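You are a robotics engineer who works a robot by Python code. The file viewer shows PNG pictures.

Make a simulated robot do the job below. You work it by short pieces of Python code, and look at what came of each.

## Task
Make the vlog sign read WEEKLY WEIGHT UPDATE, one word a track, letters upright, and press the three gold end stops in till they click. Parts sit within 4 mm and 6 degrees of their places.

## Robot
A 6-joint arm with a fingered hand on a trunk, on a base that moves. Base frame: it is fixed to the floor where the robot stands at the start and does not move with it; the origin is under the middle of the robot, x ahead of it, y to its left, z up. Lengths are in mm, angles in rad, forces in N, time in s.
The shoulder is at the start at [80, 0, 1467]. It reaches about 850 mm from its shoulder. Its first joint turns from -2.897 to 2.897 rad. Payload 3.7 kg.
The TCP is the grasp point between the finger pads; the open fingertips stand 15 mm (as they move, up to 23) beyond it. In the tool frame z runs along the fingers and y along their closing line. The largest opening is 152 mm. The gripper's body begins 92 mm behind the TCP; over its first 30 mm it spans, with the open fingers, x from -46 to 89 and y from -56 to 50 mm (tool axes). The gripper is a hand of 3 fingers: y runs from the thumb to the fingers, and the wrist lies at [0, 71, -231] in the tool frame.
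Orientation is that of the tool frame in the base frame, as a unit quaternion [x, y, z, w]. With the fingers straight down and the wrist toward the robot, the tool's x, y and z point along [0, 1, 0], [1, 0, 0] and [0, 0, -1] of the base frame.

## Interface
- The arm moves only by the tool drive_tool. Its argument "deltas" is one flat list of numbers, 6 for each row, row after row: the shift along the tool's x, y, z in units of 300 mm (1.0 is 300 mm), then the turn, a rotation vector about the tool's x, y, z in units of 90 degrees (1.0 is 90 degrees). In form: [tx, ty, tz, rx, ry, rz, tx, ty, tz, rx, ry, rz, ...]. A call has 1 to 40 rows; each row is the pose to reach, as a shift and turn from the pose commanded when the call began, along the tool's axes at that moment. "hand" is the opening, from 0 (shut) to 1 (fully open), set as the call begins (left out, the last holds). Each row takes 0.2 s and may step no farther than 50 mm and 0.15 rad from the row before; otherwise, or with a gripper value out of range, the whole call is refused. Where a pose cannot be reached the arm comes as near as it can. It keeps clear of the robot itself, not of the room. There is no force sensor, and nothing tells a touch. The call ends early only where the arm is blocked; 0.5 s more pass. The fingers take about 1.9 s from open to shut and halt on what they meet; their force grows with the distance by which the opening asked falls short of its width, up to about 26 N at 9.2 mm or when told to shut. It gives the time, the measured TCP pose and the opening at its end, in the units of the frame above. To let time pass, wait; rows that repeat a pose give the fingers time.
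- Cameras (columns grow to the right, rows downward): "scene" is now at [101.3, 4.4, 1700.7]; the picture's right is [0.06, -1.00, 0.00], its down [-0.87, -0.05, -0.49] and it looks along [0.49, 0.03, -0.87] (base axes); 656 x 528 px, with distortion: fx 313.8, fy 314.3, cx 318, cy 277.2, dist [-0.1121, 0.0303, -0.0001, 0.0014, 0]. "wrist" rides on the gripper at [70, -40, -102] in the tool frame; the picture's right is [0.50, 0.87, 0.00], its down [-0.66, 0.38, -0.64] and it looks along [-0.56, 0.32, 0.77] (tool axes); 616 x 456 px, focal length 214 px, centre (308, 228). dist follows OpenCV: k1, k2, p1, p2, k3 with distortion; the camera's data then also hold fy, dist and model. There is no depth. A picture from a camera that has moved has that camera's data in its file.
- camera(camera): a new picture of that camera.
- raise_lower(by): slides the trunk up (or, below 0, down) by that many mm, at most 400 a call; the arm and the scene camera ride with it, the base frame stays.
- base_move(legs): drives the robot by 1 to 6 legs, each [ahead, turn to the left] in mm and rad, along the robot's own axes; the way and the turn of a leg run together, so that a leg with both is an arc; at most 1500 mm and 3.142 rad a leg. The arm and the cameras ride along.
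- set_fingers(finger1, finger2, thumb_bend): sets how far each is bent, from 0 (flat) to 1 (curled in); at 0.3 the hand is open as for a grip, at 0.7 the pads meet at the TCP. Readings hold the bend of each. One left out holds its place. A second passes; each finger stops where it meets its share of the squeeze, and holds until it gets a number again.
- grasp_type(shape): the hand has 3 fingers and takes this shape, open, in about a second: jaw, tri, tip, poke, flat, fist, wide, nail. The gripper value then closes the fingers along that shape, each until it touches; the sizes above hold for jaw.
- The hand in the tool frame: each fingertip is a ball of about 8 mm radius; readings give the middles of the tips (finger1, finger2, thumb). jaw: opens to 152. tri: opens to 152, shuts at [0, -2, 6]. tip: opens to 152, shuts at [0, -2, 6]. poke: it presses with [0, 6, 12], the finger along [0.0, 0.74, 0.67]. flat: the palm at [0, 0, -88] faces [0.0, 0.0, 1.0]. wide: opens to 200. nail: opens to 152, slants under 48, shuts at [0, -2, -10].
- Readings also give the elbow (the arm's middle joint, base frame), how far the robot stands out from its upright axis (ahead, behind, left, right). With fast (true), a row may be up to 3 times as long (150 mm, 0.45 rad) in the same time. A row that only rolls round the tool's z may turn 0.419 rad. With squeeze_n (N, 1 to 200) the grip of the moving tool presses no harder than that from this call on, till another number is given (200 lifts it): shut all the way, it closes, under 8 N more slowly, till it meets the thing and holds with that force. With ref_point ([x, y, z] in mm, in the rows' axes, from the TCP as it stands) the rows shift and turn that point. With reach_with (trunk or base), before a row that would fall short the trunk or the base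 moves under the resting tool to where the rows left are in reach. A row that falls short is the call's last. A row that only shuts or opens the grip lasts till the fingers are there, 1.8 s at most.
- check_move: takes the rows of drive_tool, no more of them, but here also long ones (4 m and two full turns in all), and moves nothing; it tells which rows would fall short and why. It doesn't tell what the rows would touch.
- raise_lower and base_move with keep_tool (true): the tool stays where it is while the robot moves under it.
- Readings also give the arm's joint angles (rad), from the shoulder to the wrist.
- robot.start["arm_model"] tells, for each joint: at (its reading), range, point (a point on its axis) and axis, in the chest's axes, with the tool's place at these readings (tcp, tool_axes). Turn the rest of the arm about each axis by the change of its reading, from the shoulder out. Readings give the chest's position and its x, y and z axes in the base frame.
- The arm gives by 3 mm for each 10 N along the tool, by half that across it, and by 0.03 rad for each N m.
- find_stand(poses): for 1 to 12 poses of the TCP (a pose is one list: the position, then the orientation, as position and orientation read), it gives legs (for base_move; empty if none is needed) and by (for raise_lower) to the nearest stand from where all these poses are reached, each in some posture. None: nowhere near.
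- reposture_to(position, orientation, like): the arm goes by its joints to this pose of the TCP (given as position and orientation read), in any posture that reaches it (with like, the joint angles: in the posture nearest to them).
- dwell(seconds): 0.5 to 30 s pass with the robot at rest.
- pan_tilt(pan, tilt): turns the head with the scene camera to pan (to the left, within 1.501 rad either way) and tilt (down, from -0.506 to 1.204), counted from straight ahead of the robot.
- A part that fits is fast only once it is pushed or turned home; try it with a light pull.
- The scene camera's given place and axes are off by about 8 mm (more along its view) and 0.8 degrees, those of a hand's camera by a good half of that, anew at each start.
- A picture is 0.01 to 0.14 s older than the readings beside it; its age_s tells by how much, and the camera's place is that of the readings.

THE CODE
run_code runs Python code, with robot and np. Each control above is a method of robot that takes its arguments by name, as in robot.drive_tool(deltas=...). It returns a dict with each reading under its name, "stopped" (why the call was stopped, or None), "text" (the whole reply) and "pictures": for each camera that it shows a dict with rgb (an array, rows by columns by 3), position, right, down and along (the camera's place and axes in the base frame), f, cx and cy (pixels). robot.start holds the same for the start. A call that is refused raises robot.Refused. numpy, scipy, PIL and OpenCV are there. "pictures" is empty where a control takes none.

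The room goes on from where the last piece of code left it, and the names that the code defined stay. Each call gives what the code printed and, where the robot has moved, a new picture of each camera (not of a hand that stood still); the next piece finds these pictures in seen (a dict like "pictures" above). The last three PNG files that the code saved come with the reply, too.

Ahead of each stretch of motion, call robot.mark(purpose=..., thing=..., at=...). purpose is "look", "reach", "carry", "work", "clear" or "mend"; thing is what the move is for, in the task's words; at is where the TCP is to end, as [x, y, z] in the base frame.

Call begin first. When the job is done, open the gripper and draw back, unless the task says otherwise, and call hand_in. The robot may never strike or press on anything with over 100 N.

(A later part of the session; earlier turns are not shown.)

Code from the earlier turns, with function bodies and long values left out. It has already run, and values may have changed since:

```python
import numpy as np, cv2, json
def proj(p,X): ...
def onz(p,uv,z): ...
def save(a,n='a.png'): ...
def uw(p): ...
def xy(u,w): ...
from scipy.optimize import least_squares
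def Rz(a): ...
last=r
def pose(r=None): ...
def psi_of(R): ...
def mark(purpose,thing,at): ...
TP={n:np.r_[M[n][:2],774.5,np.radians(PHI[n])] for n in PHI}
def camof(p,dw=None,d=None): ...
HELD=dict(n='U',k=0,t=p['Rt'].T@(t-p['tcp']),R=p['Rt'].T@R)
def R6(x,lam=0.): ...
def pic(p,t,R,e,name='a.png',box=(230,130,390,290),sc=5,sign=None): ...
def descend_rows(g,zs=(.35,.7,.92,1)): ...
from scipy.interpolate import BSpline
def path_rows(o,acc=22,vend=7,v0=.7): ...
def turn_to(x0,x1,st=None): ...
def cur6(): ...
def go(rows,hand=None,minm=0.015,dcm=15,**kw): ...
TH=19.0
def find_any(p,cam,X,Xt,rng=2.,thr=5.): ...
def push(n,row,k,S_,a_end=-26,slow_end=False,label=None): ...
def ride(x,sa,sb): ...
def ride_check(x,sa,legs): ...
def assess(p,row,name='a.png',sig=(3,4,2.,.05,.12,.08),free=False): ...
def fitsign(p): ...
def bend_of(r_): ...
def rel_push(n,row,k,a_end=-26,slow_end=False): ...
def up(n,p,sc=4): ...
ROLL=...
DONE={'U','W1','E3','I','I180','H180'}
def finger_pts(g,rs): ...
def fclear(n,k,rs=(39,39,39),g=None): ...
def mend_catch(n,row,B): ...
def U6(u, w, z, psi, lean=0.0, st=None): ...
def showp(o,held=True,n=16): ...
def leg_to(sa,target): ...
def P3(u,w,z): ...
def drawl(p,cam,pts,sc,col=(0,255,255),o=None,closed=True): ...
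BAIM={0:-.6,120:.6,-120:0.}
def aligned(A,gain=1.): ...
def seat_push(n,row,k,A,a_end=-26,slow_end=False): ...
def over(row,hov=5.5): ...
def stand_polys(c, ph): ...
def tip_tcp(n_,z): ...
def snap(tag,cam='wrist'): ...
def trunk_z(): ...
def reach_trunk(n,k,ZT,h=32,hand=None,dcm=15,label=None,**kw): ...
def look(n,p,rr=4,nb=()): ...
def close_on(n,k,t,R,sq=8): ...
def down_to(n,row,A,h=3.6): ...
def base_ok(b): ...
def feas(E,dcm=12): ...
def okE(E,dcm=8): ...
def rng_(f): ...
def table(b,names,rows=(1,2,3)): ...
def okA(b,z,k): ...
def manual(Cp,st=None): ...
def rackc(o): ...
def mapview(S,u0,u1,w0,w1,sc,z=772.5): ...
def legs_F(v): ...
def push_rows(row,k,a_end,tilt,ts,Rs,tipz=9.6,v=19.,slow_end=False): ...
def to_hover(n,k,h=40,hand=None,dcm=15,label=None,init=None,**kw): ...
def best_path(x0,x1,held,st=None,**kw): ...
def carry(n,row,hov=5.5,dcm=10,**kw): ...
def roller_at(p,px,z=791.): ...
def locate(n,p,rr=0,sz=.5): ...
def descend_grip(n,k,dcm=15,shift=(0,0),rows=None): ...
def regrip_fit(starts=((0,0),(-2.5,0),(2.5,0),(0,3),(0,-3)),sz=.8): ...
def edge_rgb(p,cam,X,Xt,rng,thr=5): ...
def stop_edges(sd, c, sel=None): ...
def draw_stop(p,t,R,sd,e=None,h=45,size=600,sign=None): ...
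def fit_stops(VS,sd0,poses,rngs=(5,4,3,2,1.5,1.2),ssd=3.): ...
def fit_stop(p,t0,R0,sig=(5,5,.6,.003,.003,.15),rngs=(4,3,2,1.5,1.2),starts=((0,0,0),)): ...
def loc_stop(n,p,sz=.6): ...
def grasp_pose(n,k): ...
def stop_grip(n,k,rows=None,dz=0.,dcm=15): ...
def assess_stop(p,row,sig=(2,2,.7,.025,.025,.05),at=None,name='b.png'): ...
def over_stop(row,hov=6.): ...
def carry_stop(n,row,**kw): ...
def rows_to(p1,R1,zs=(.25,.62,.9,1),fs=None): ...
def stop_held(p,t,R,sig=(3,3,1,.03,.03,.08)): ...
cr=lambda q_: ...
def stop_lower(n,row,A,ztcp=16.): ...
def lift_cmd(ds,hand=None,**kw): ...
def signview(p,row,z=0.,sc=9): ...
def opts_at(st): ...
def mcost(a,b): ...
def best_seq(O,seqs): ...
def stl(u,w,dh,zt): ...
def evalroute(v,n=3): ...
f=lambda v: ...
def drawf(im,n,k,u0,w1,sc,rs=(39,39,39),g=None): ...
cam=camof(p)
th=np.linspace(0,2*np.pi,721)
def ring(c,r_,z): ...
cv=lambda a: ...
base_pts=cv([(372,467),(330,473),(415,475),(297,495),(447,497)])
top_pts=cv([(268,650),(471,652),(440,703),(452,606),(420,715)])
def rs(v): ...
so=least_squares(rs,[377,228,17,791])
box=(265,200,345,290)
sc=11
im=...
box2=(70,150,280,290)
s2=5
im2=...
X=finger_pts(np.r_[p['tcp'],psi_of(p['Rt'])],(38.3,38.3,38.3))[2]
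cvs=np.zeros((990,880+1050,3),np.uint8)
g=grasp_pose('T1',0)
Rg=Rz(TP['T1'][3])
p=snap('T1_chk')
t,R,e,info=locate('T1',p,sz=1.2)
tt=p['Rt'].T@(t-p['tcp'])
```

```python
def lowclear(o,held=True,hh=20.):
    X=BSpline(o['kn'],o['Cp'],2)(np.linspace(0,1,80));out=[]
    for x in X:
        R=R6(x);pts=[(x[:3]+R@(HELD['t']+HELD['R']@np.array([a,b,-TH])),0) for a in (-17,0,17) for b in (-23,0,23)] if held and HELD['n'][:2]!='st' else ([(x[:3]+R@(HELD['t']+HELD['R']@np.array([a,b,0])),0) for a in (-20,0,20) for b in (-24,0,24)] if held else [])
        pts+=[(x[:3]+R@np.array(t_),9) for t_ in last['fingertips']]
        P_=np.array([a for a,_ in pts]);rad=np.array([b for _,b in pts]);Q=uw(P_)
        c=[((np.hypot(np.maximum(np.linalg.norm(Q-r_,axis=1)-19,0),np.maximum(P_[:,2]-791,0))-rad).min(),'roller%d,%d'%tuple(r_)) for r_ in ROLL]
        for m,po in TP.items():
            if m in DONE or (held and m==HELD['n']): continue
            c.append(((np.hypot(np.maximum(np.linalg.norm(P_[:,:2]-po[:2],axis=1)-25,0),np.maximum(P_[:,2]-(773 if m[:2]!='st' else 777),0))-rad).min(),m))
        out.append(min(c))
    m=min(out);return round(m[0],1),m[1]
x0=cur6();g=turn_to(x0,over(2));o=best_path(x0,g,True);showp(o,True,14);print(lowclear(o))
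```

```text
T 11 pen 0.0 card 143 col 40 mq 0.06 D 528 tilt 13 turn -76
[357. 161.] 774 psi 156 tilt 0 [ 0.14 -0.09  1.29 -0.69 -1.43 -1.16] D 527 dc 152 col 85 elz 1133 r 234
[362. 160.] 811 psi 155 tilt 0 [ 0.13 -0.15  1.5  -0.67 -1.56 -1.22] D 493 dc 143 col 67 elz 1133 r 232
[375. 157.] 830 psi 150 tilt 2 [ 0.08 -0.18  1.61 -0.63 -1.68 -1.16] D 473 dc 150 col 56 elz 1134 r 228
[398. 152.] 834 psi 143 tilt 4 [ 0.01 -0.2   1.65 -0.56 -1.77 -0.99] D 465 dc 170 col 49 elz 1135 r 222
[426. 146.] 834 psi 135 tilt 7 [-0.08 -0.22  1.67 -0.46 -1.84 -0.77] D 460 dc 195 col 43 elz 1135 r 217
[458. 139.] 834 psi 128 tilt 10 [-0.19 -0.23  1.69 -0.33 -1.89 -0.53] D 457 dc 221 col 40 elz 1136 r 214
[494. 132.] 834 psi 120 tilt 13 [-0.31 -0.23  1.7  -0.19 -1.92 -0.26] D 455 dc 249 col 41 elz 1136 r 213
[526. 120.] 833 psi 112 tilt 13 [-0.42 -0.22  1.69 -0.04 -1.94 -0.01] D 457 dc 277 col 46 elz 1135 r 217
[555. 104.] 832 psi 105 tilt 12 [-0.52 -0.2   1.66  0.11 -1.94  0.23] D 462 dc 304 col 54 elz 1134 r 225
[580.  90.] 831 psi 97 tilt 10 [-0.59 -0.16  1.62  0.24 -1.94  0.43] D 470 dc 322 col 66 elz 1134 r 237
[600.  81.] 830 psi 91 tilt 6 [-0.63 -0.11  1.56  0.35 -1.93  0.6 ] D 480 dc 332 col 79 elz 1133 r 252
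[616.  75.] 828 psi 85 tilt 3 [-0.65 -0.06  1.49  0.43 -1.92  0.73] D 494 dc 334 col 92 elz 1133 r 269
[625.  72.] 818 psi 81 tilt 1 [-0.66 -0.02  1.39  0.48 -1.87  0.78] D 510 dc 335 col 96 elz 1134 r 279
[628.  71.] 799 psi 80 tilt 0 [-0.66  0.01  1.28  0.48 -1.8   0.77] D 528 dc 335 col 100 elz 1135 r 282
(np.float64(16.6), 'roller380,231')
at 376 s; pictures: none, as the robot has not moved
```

```python
def carry_o(n,row,o,g):
    HELD['o']=o;mark("carry","letter "+n[0],g-[0,0,11,0]);go(path_rows(o,vend=6),dcm=10);p=snap(n+'_over');return assess(p,row,name='b.png')
A=carry_o('T1',2,o,g)
```

```text
rows 14 D 528 mq 0.06 dq 0.24 card 146 | t 379.1  uwz [626.9  71.1] 797.3 psi 79.9 tilt 0.3 tips [[26.1, 15.2, 6.8], [-24.6, 14.3, 6.5], [0.3, -16.4, 5.1]] chest [873.5, 450.7, 1476.0]
   miss [-1.   0.  -1.8] [-0.22  0.13 -0.4 ]
  sign shift [0.53 0.85 0.57] [-0.01  0.14  0.06] 180 0.07 | in tool [0.02 8.65 0.12] {'n': 94, 'inl': 78, 'of': 149, 'med': 0.1}
  tile bottom rel window (a,b,z) [0.6  0.05 2.74] rot [ 0.7  0.5 -0.7]
at 379 s; pictures: scene, wrist, b.png
```

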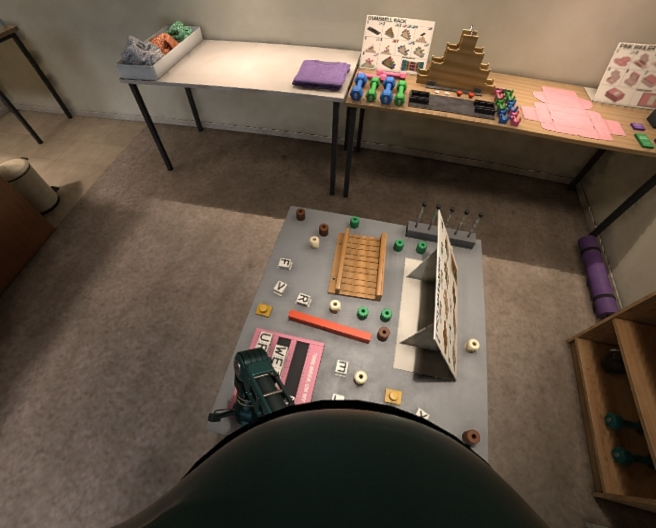

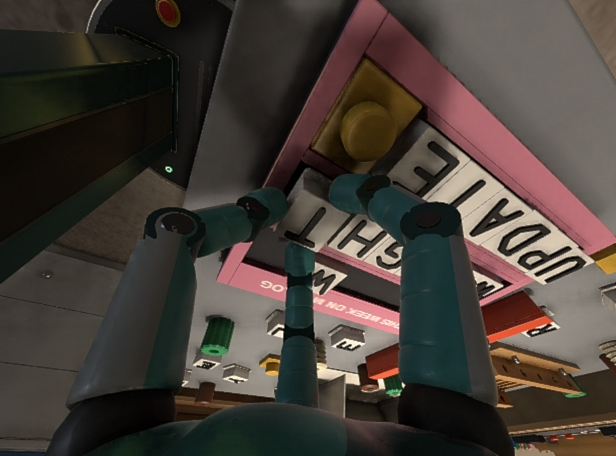

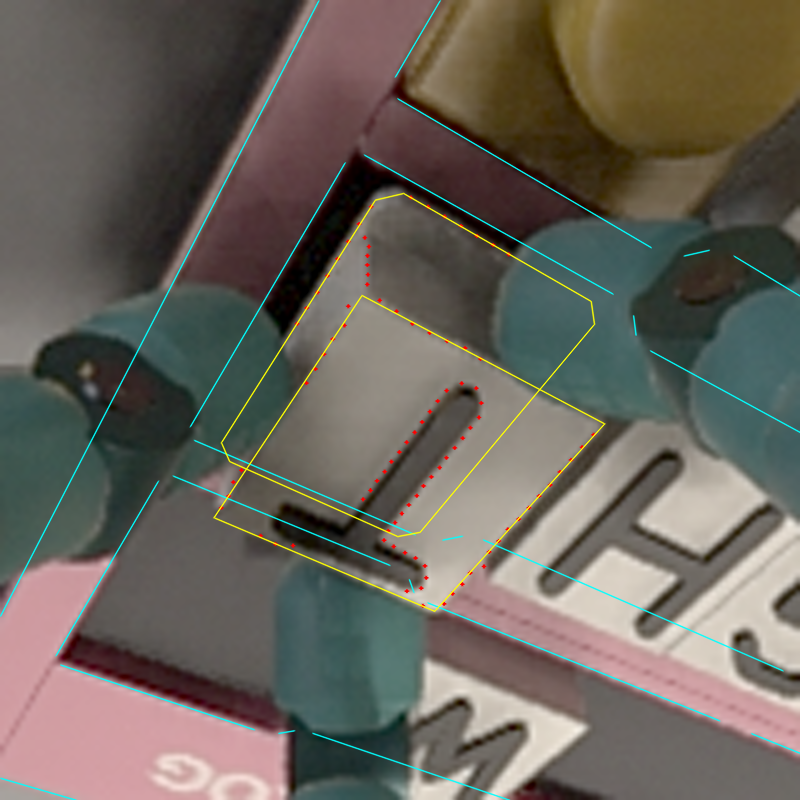

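```python
A['off'][1]=-0.02
Pp=seat_push('T1',2,0,A,a_end=-25.3,slow_end=True)
```

```text
rows 3 D 535 mq 0.22 dq 0.03 card 335 | t 380.1  uwz [628.5  71.9] 790.9 psi 80.5 tilt 0.2 tips [[24.6, 14.5, 5.5], [-25.3, 15.3, 5.8], [0.3, -16.4, 5.1]] chest [873.2, 450.8, 1476.1]
   miss [ 0.9 -1.9  0.9] [ 0.11 -0.01 -0.14]
  sign shift [0.15 0.71 0.06] [ 0.19 -0.05 -0.12] 181 0.08 | in tool [-0.74  8.75 -2.2 ] {'n': 99, 'inl': 81, 'of': 149, 'med': 0.13}
  tile bottom rel window (a,b,z) [ 0.7  -2.19 -0.8 ] rot [-4.  -0.9  0.3]
  expected depth -4.6
Traceback (most recent call last):
  File "code200", line 2, in <module>
    Pp=seat_push('T1',2,0,A,a_end=-25.3,slow_end=True)
  File "code95", line 16, in seat_push
    assert B['off'][2]<min(-1.2,exp+2.2) and abs(B['rv'][0])<3.5,'not in the window'
           ^^^^^^^^^^^^^^^^^^^^^^^^^^^^^^^^^^^^^^^^^^^^^^^^^^^^^
AssertionError: not in the window
at 380 s; pictures: scene, wrist, b.png
```

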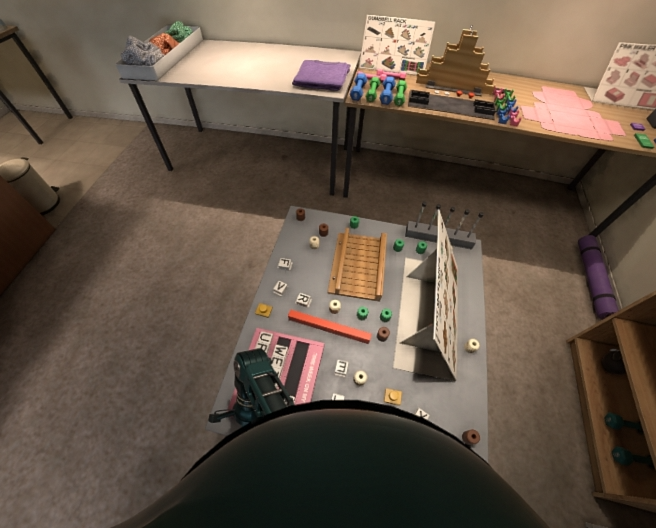

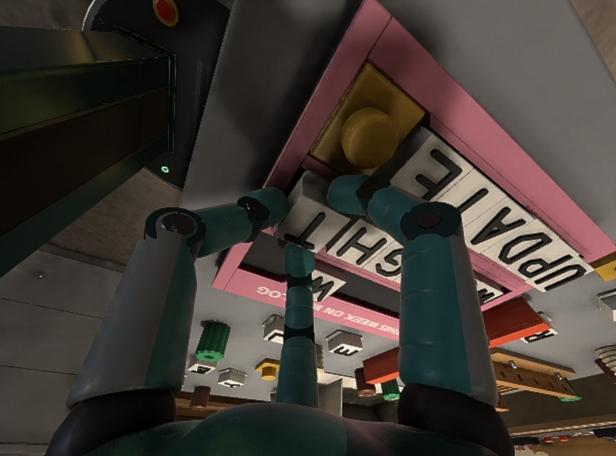

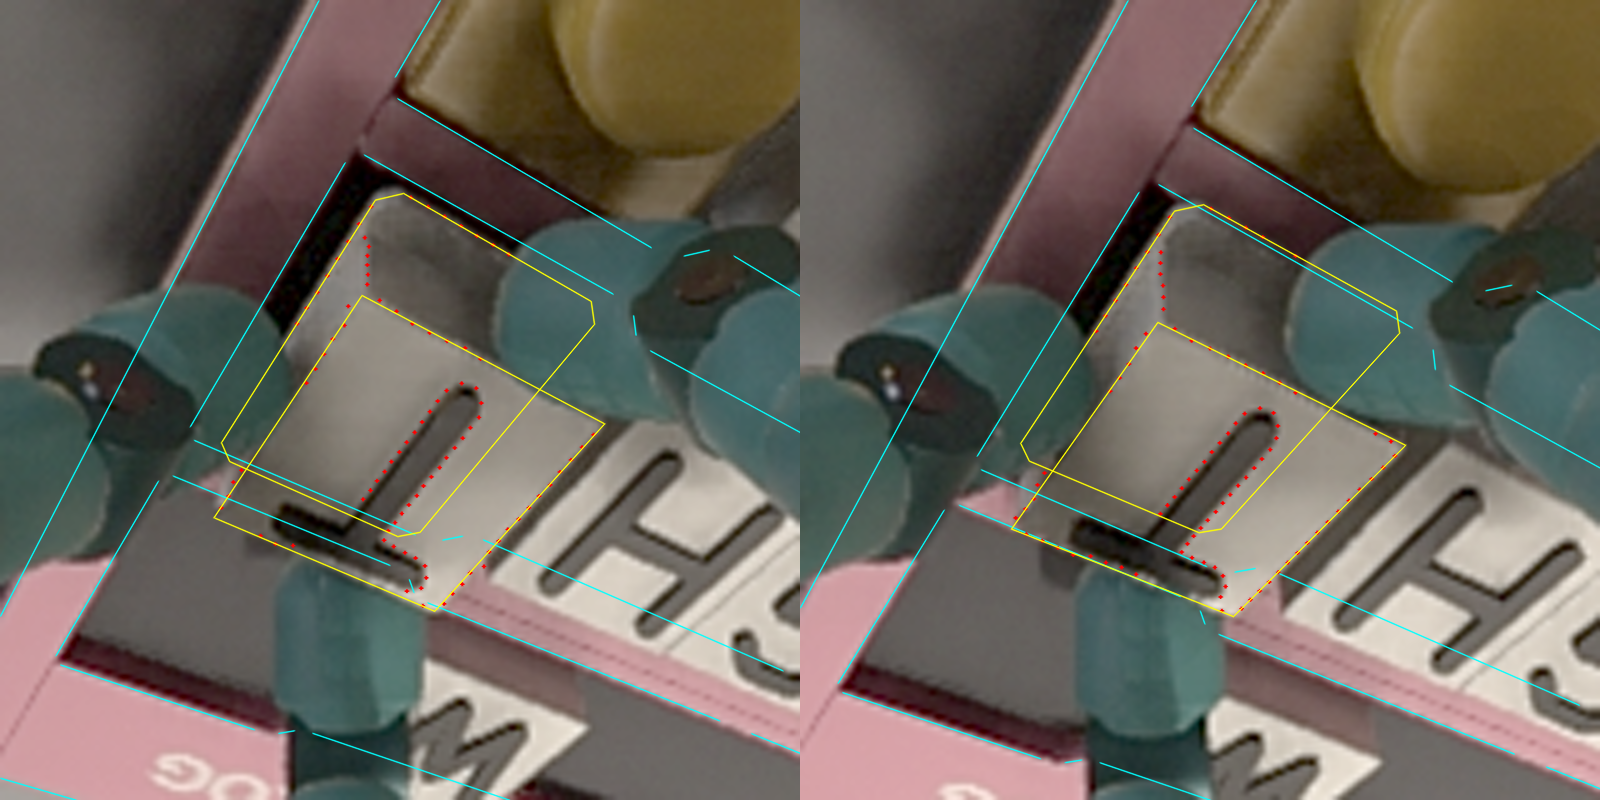

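```python
B=dict(HELD['B']);B['off']=B['off'].copy();B['off'][1]=-1.6
B2=mend_catch('T1',2,B)
```

```text
rows 4 D 534 mq 0.23 dq 0.01 card 334 | t 381.2  uwz [627.   70.3] 790.6 psi 80.7 tilt 0.2 tips [[25.4, 15.5, 6.0], [-25.3, 14.6, 5.5], [0.3, -16.4, 5.1]] chest [873.8, 450.3, 1476.0]
   miss [ 0.8  0.1 -0.5] [0.   0.   0.23]
  sign shift [-0.2  -0.46  1.34] [0.   0.05 0.1 ] 181 0.09 | in tool [-0.35  9.12 -1.66] {'n': 92, 'inl': 78, 'of': 149, 'med': 0.16}
  tile bottom rel window (a,b,z) [ 2.28  0.51 -2.95] rot [-2.4 -1.2 -0.2]
at 381 s; pictures: scene, wrist, a.png
```

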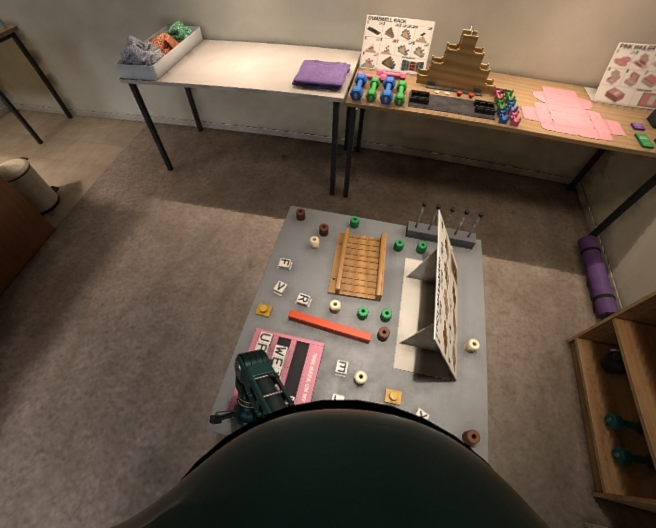

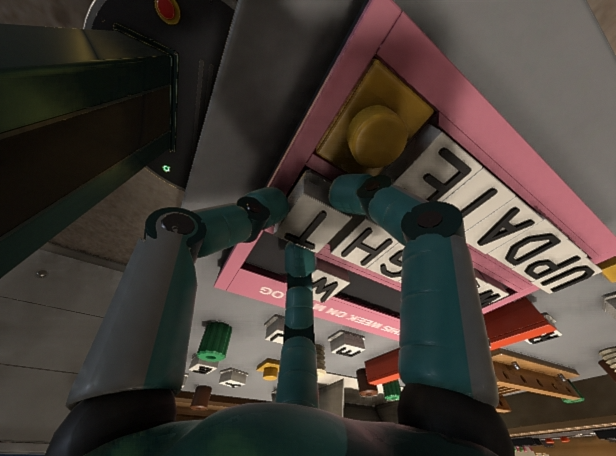

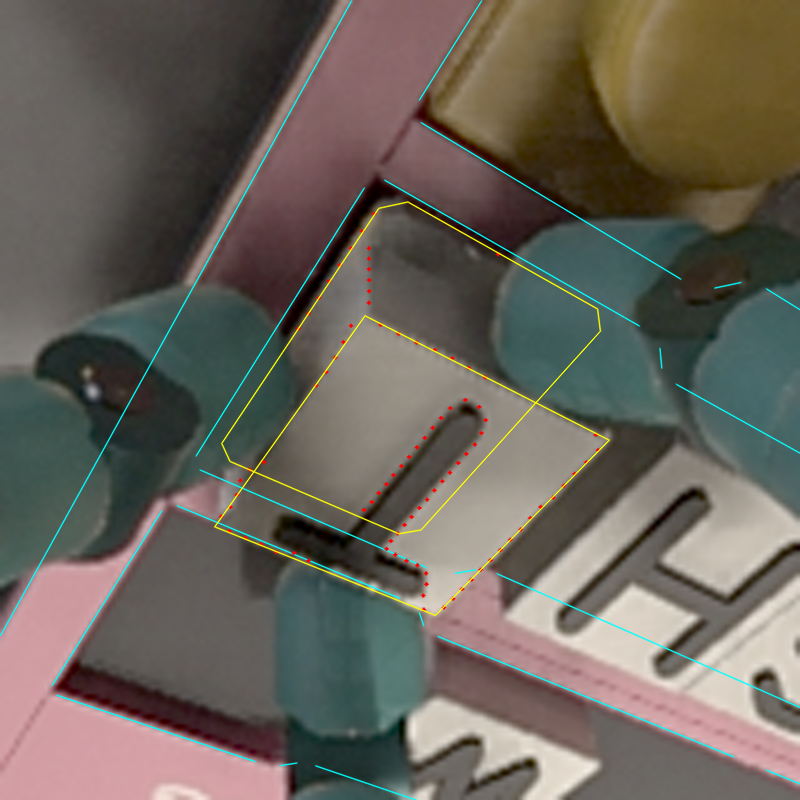

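```python
mark("carry","letter T",pose()[0]);DONE.add('T1');Pp=rel_push('T1',2,0,a_end=-25.3,slow_end=True)
```

```text
t 382.8  uwz [627.   70.3] 790.8 psi 80.6 tilt 0.3 tips [[33.8, 19.4, 5.2], [-33.8, 18.9, 5.9], [-0.2, -38.2, 6.0]] chest [873.7, 450.5, 1476.0]
  seat T1 top [-1.96  0.88 10.96] rot [-0.2 -0.5 -0.3] {'n': 132, 'inl': 119, 'of': 149, 'med': 0.11}
push [  0.     1.   520.49   0.27] rows 8 D 520 mq 0.27 dq 0.10 card 335 | t 384.8  uwz [628.5 134.1] 800.6 psi 80.7 tilt 13.6 tips [[34.2, 20.4, 6.9], [-33.8, 18.9, 5.9], [0.4, -39.9, 5.8]] chest [873.8, 451.0, 1476.0]
   miss [-0.4  0.2 -0.2] [ 0.37 -0.07  0.05]
  pushed T1 [-39.69   0.82  10.32] [ 1.3 -1.5 -0.9] {'n': 112, 'inl': 88, 'of': 149, 'med': 0.15}
at 385 s; pictures: scene, wrist, c.png
```

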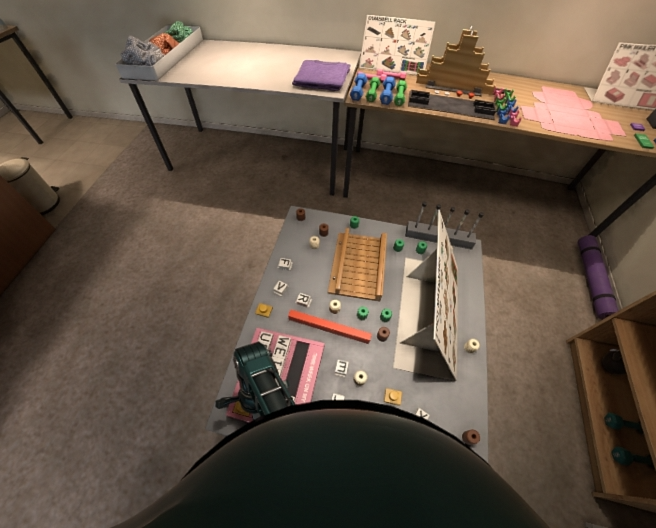

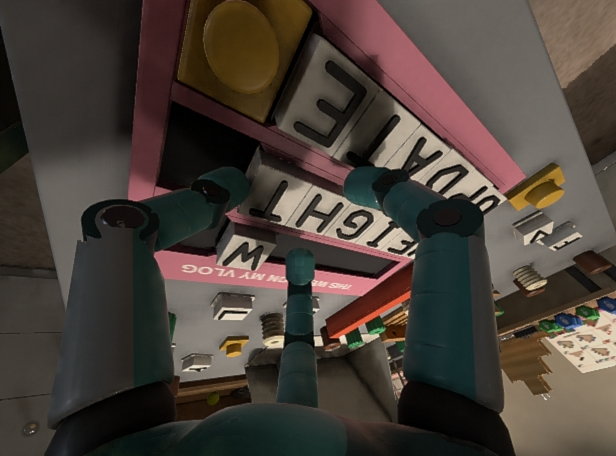

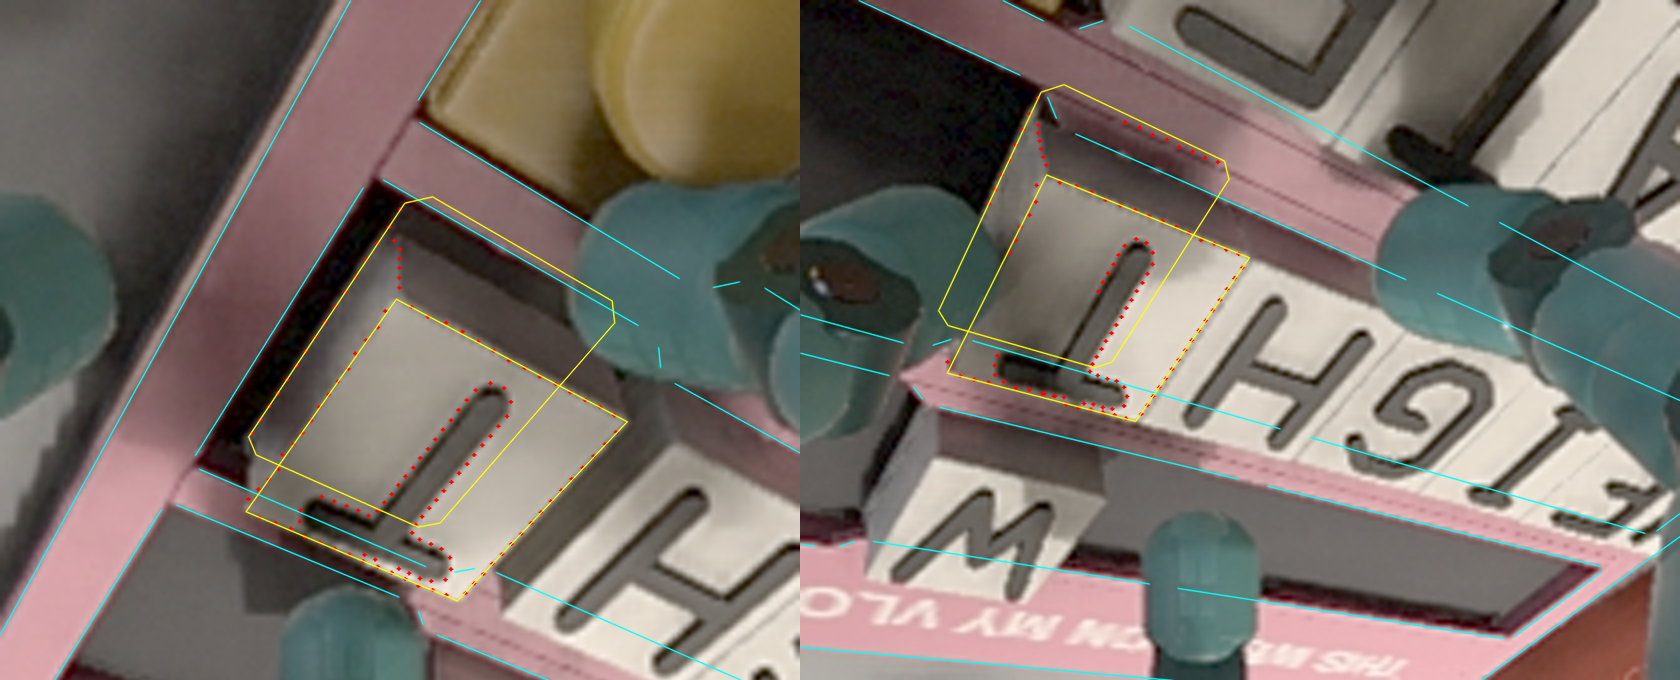

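```python
def hover2(n,k,h=38,hand=None,label=None,**kw):
    g=grasp_pose(n,k);x0=cur6();g=turn_to(x0,g+[0,0,h,0]);o=best_path(x0,g,False,**kw);lc=lowclear(o,False);print(lc);assert o['pen']<8 and lc[0]>4
    mark("reach",label or "letter "+n[0],g-[0,0,h,0]);go(path_rows(o),hand,dcm=15);return snap(n+'_hover')
p=hover2('E1',0,38);info=look('E1',p,rr=4);print(fclear('E1',0))
```

```text
T 13 pen 0.0 card 76 col 100 mq 0.15 D 539 tilt 14 turn -92
(np.float64(24.1), 'E1')
rows 15 D 539 mq 0.15 dq 0.10 card 76 | t 388.2  uwz [447.6 259.8] 810.9 psi -11.0 tilt 0.3 tips [[34.2, 20.4, 6.9], [-33.8, 18.9, 5.9], [0.3, -39.5, 5.8]] chest [873.7, 450.3, 1476.0]
   miss [ 0.  -0.4 -0.1] [-0.1  -0.23  0.16]
   E1 uw [439.  258.8] yaw -11.1 z 772.4 moved [-0.4  0.6] 0.1 71 91 0.14
[(np.float64(47.1), 'bar'), (np.float64(17.8), 'roller380,231'), (np.float64(4.5), 'sign')]
at 388 s; pictures: scene, wrist, a.png
```

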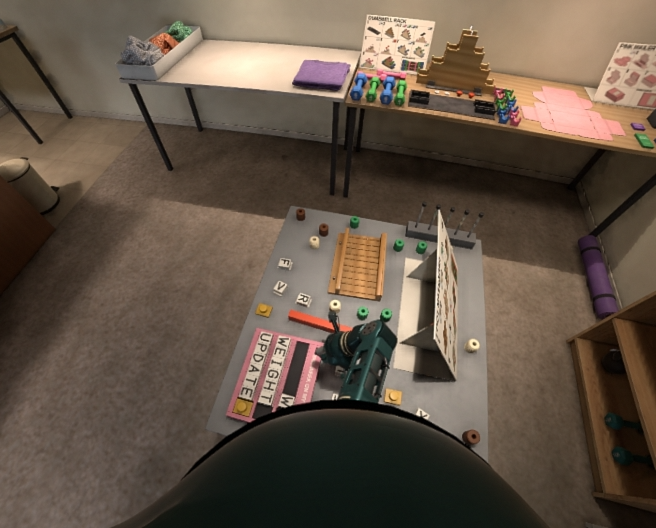

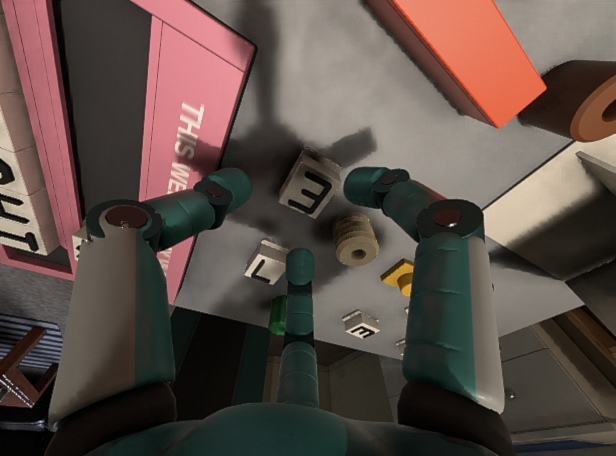

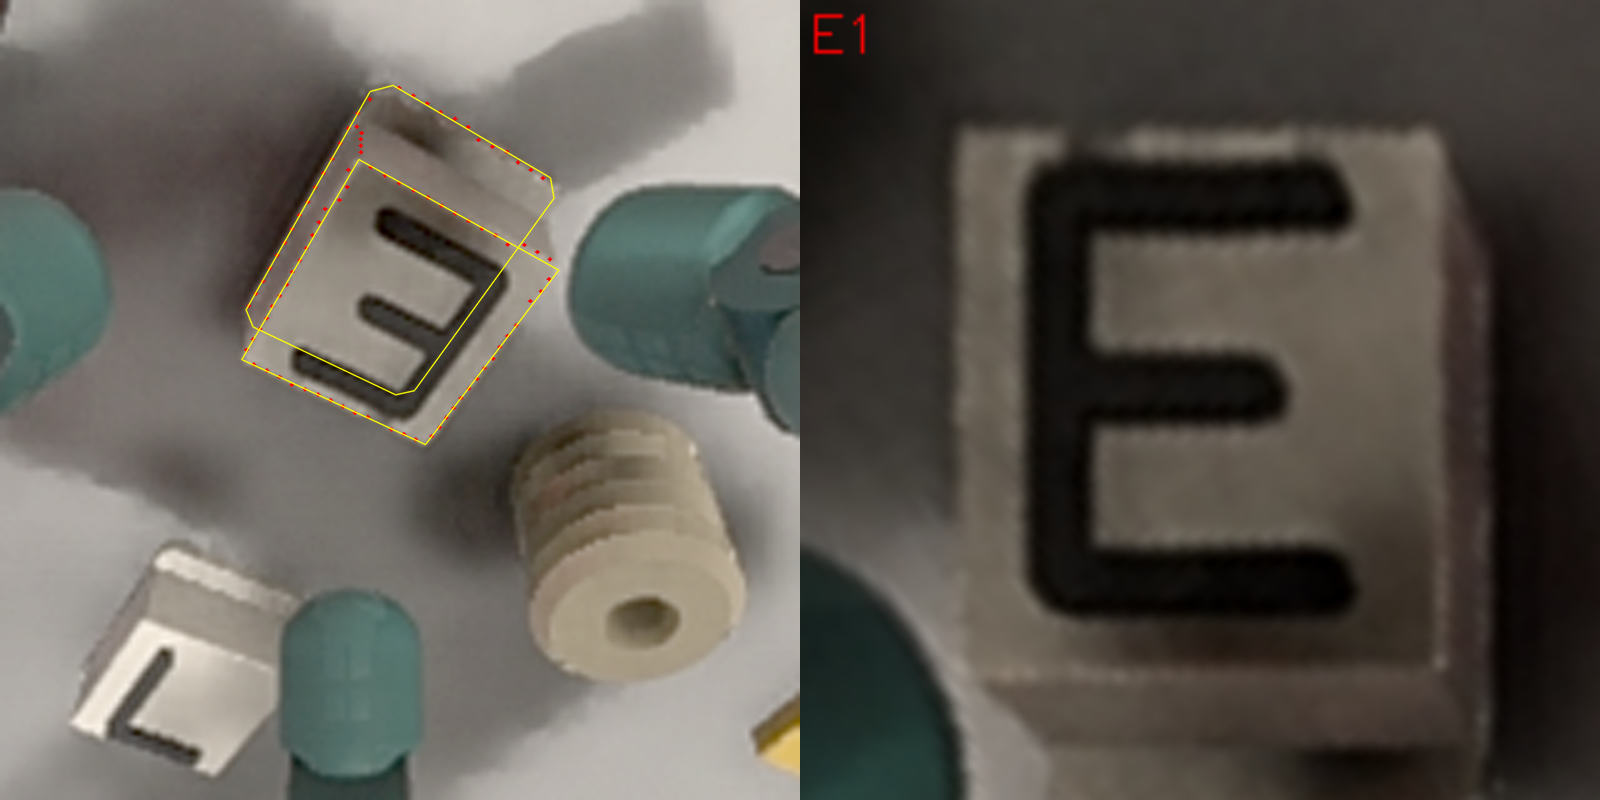

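```python
g=grasp_pose('E1',0);go(descend_rows(g,(.25,.62,.9,1)),hand=.375)
descend_grip('E1',0,rows=False);print(HELD['ok'],last['fingertips']);assert HELD['ok']
x0=cur6();g=turn_to(x0,over(1));o=best_path(x0,g,True);print(lowclear(o))
```

```text
rows 4 D 569 mq 0.57 dq 0.09 card 74 | t 389.4  uwz [447.7 259.2] 773.8 psi -11.1 tilt 0.3 tips [[31.3, 18.1, 5.9], [-31.7, 18.1, 5.8], [-0.3, -36.6, 5.7]] chest [873.6, 450.6, 1476.0]
   miss [ 0.6 -0.4  0.8] [-0.22  0.27 -0.04]
   E1 uw [440.2 259.7] yaw -10.7 z 773.6 moved [ 1.  -1.1] 0.4 69 90 0.18
   in hand: ahead 7.5 side 0.6 z 0.2 letter 75
t 390.5  uwz [447.7 259.3] 773.7 psi -11.1 tilt 0.3 tips [[23.6, 14.2, 5.8], [-25.0, 13.5, 6.8], [-0.3, -18.5, 3.7]] chest [873.6, 450.2, 1476.0]
t 391.5  uwz [447.7 259.3] 774.1 psi -11.1 tilt 0.3 tips [[25.3, 14.3, 7.2], [-26.1, 14.7, 6.1], [-0.1, -17.3, 6.8]] chest [873.6, 450.5, 1476.0]
held [-0.98  6.92  0.81] ahead 6.9 moved [ 0.6  1.4 -0.3] [ 0.1  0.8 -0.3] {'n': 131, 'inl': 120, 'of': 169, 'med': 0.11} r [29.1 30.  17.3] rc 15.5
True [[25.3, 14.3, 7.2], [-26.1, 14.7, 6.1], [-0.1, -17.3, 6.8]]
T 13 pen 0.0 card 75 col 68 mq 0.06 D 568 tilt 0 turn 90
(np.float64(24.8), 'roller380,231')
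at 391 s; pictures: scene, wrist, a.png
```

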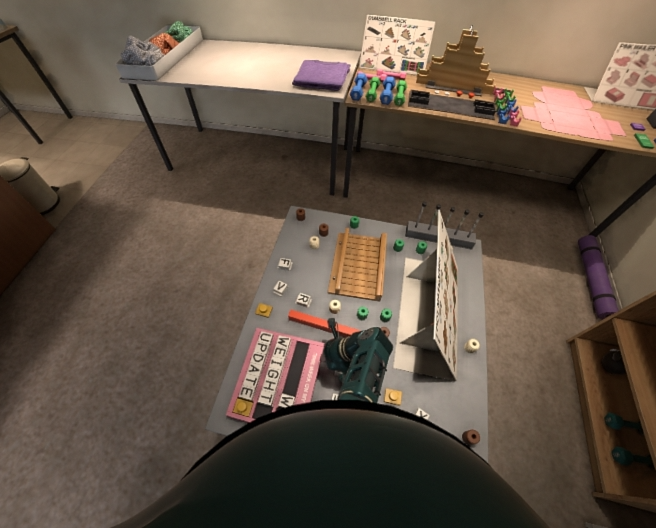

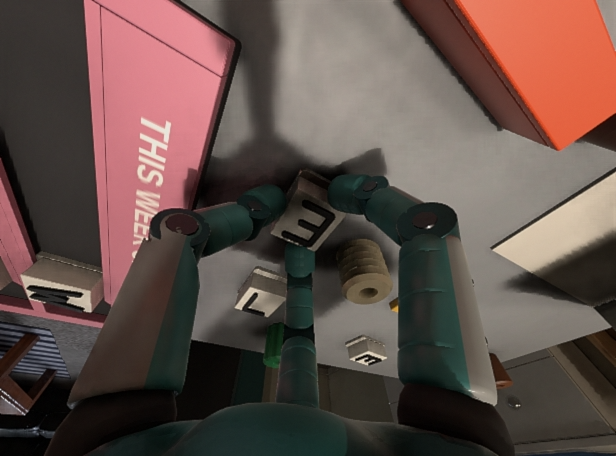

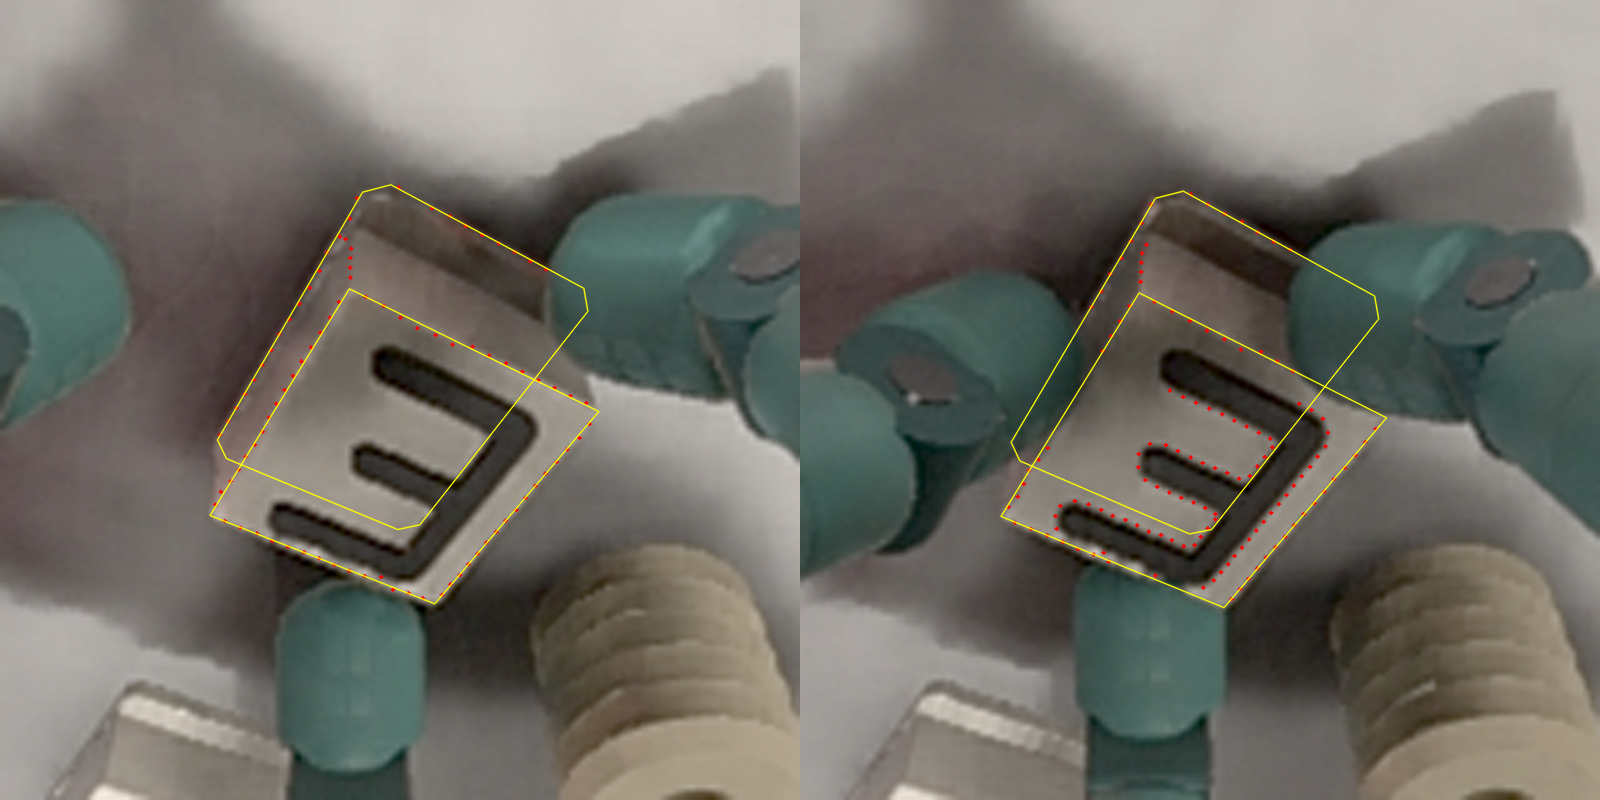

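```python
A=carry_o('E1',1,o,g)
```

```text
rows 15 D 557 mq 0.06 dq 0.22 card 75 | t 394.8  uwz [571.5  72.3] 800.4 psi 79.4 tilt 0.0 tips [[25.3, 14.3, 7.2], [-26.1, 14.7, 6.1], [-0.1, -17.3, 6.8]] chest [873.7, 450.3, 1476.0]
   miss [0.3 0.1 0.2] [ 0.   -0.    0.11]
  sign shift [ 0.37 -0.32  1.18] [0.2  0.11 0.13] 130 0.14 | in tool [-0.88  6.9   0.82] {'n': 128, 'inl': 112, 'of': 169, 'med': 0.1}
  tile bottom rel window (a,b,z) [ 1.52 -0.56  4.29] rot [-0.   1.  -0.3]
at 395 s; pictures: scene, wrist, b.png
```

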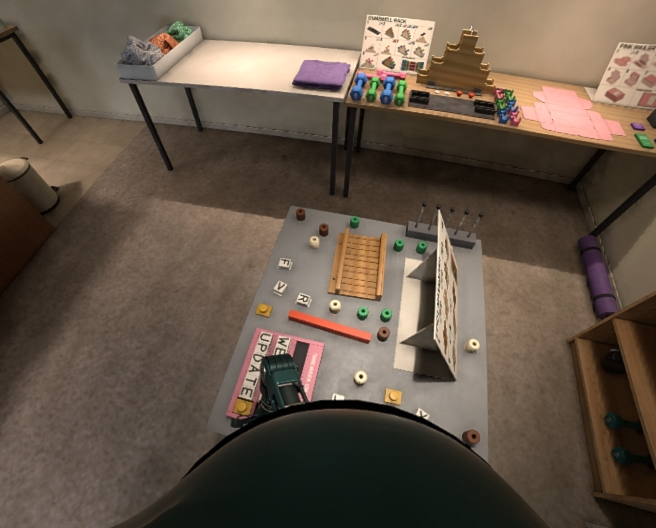

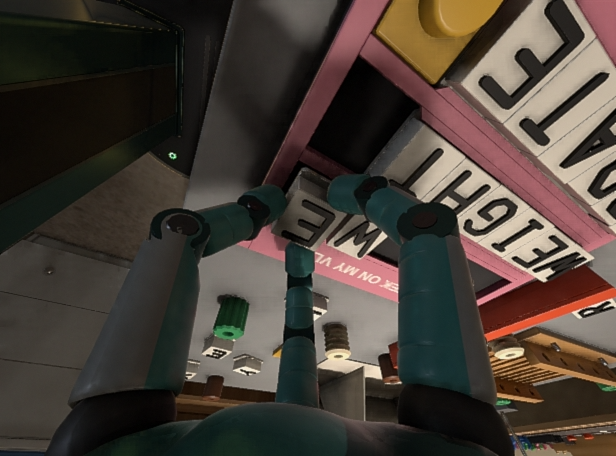

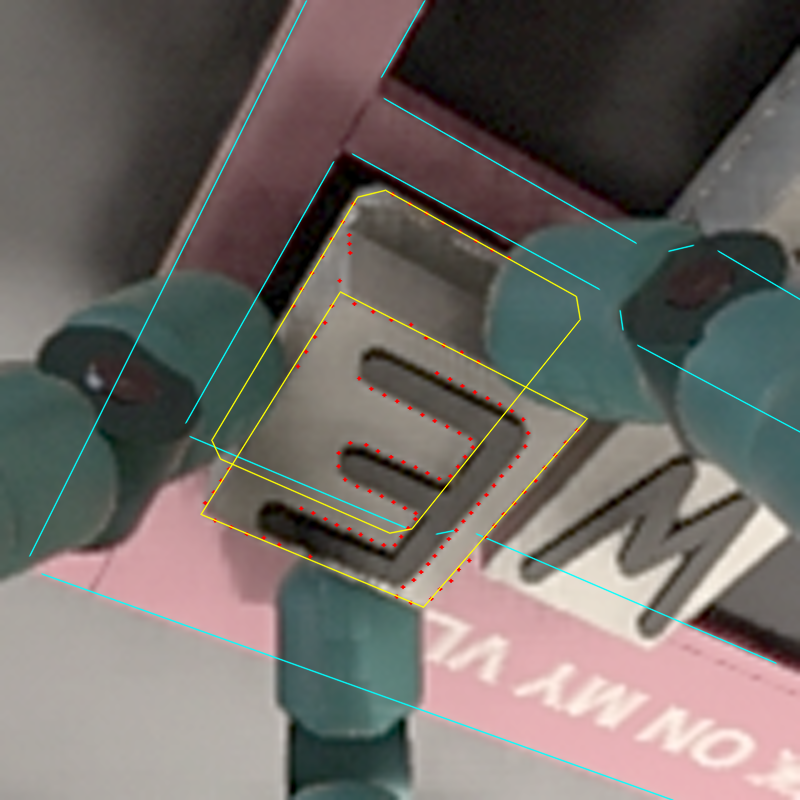

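```python
BAIM[0]=-0.25
Pp=seat_push('E1',1,0,A)
```

```text
rows 3 D 516 mq 0.14 dq 0.03 card 298 | t 395.6  uwz [570.   71.8] 790.6 psi 79.3 tilt 0.1 tips [[25.3, 14.3, 7.2], [-26.1, 14.7, 6.1], [-0.1, -17.3, 6.8]] chest [873.6, 450.5, 1476.0]
   miss [-1.2  0.3  0. ] [ 0.11 -0.01 -0.11]
  sign shift [-0.15  0.8   1.34] [0.22 0.01 0.07] 139 0.14 | in tool [-0.83  6.84  0.77] {'n': 128, 'inl': 115, 'of': 169, 'med': 0.1}
  tile bottom rel window (a,b,z) [ 2.44 -0.36 -5.66] rot [-0.   1.3 -0.1]
  expected depth -5.5
t 397.3  uwz [570.1  71.9] 790.9 psi 79.3 tilt 0.0 tips [[33.8, 19.6, 6.5], [-34.5, 19.4, 6.4], [0.2, -38.9, 6.1]] chest [873.6, 450.5, 1476.0]
  seat E1 top [ 0.49 -0.05 10.87] rot [ 0.4 -0.3 -0.5] {'n': 150, 'inl': 145, 'of': 169, 'med': 0.08}
push [  0.    1.  499.9   0.2] rows 7 D 500 mq 0.20 dq 0.11 card 294 | t 399.0  uwz [570.5 135.4] 799.7 psi 79.1 tilt 13.9 tips [[33.8, 19.6, 6.5], [-34.5, 19.4, 6.4], [0.2, -38.9, 6.1]] chest [873.7, 450.5, 1476.0]
   miss [ 1.5  0.1 -1.5] [ 0.02 -0.25 -0.17]
  pushed E1 [-44.24  -0.52  10.76] [ 0.7 -0.7 -0.9] {'n': 138, 'inl': 125, 'of': 169, 'med': 0.13}
at 399 s; pictures: scene, wrist, b.png, c.png
```

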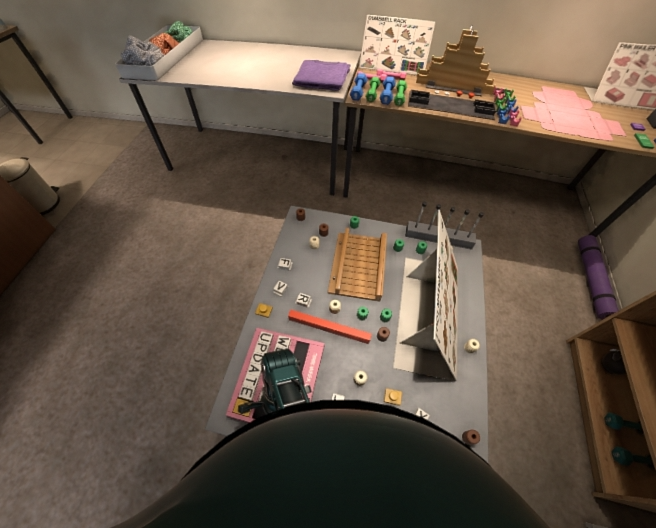

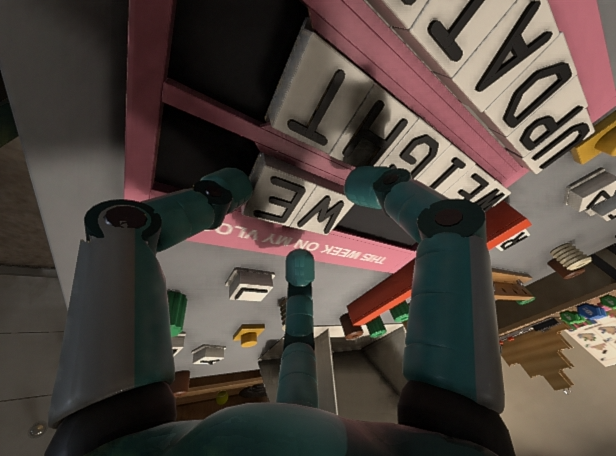

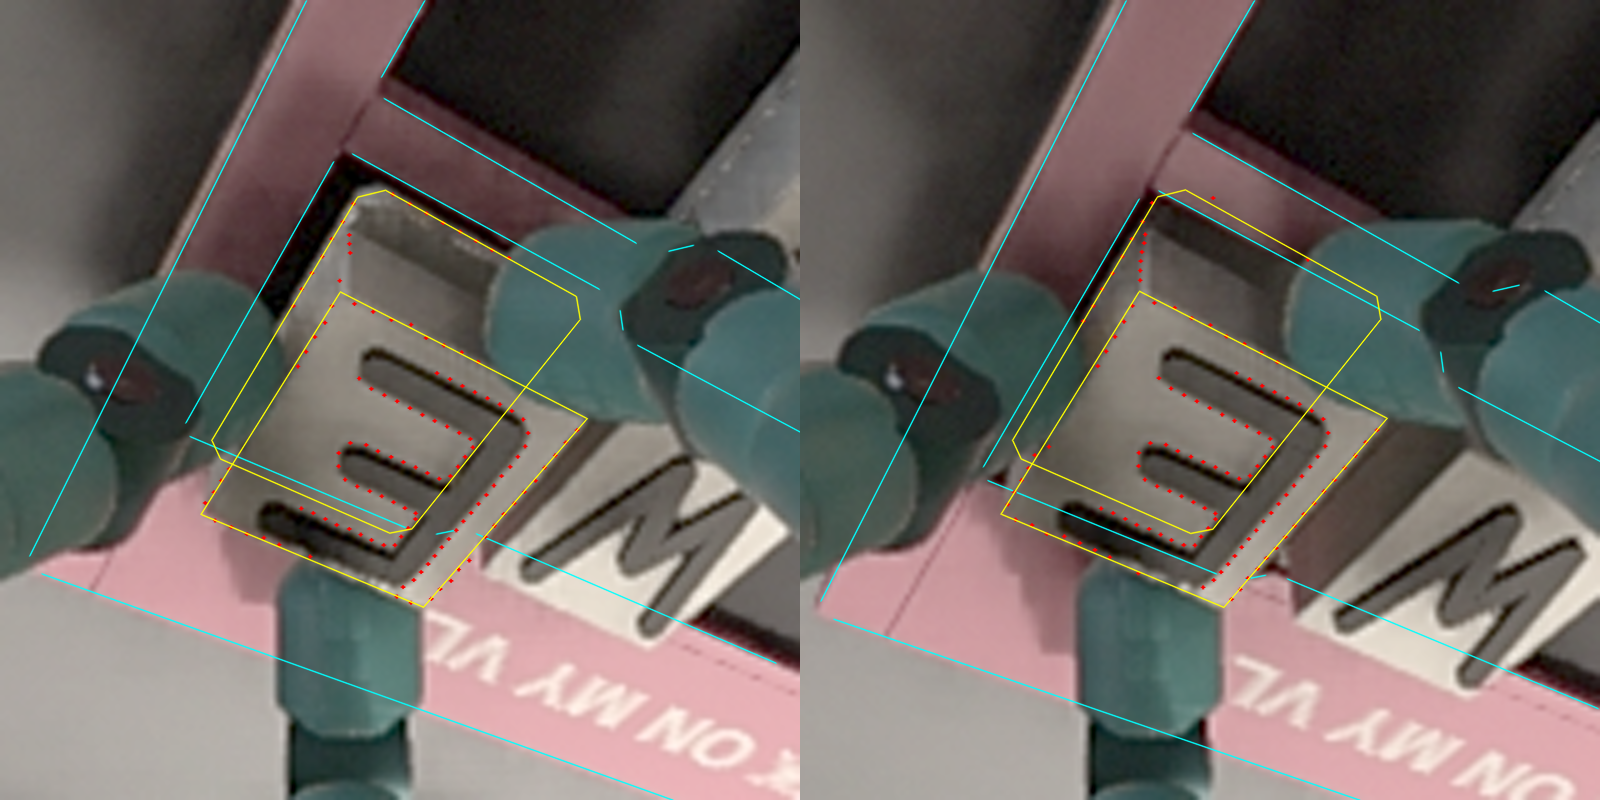

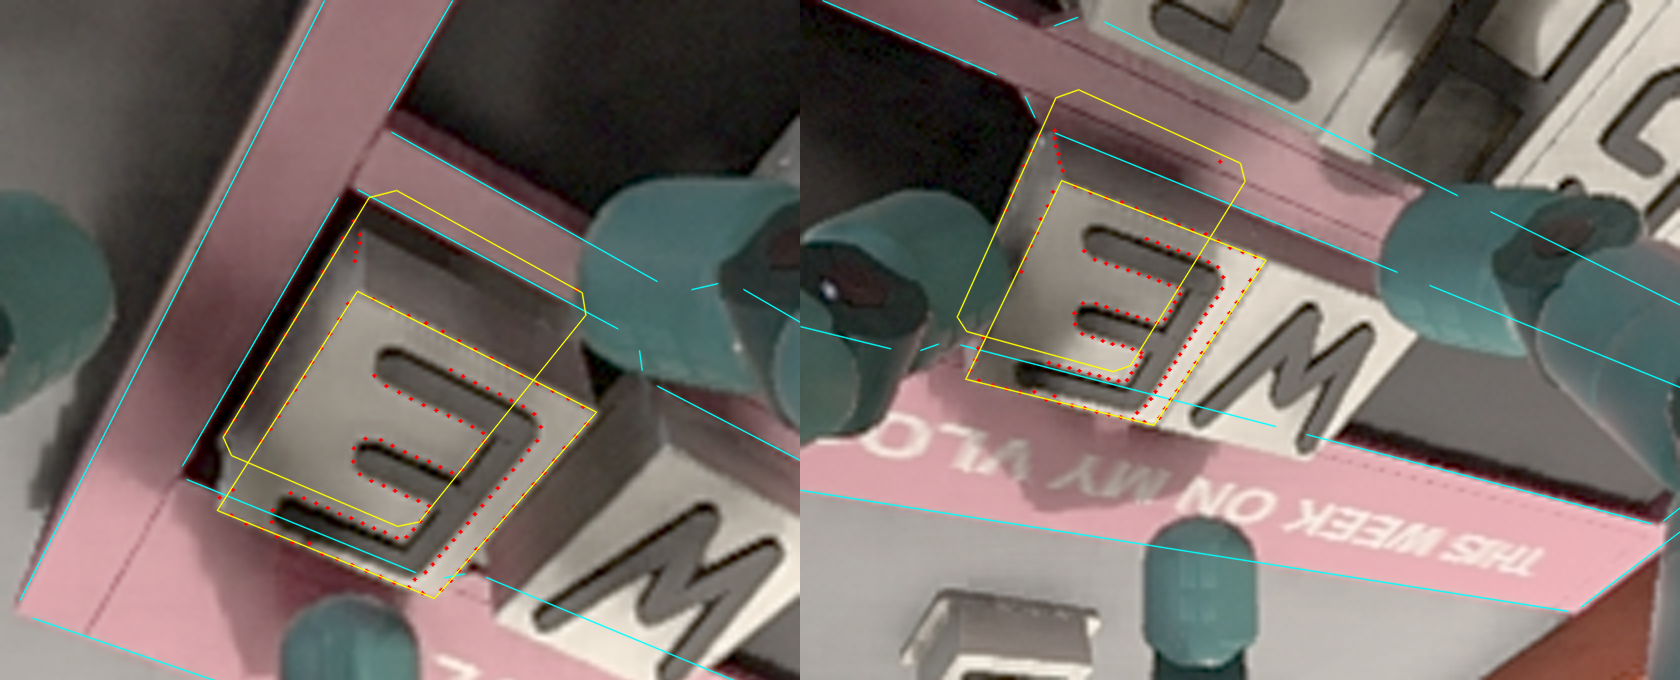

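```python
p=hover2('E2',0,36);info=look('E2',p,rr=4);print(fclear('E2',0))
```

```text
T 9 pen 2.9 card 79 col 40 mq 0.05 D 519 tilt 14 turn -9
(np.float64(17.1), 'roller378,85')
rows 12 D 519 mq 0.05 dq 0.21 card 79 | t 401.9  uwz [256.3  91.4] 811.4 psi 69.7 tilt 0.3 tips [[33.8, 19.6, 6.5], [-34.1, 18.7, 6.3], [0.2, -38.9, 6.1]] chest [873.5, 450.9, 1476.0]
   miss [-1.7 -1.   2.4] [0.06 0.34 0.05]
   E2 uw [256.2  98.2] yaw 69.2 z 772.3 moved [-0.4 -0.1] -0.5 82 91 0.14
[(np.float64(62.7), 'roller378,85'), (np.float64(37.4), 'Y'), (np.float64(91.2), 'roller378,85')]
at 402 s; pictures: scene, wrist, a.png
```

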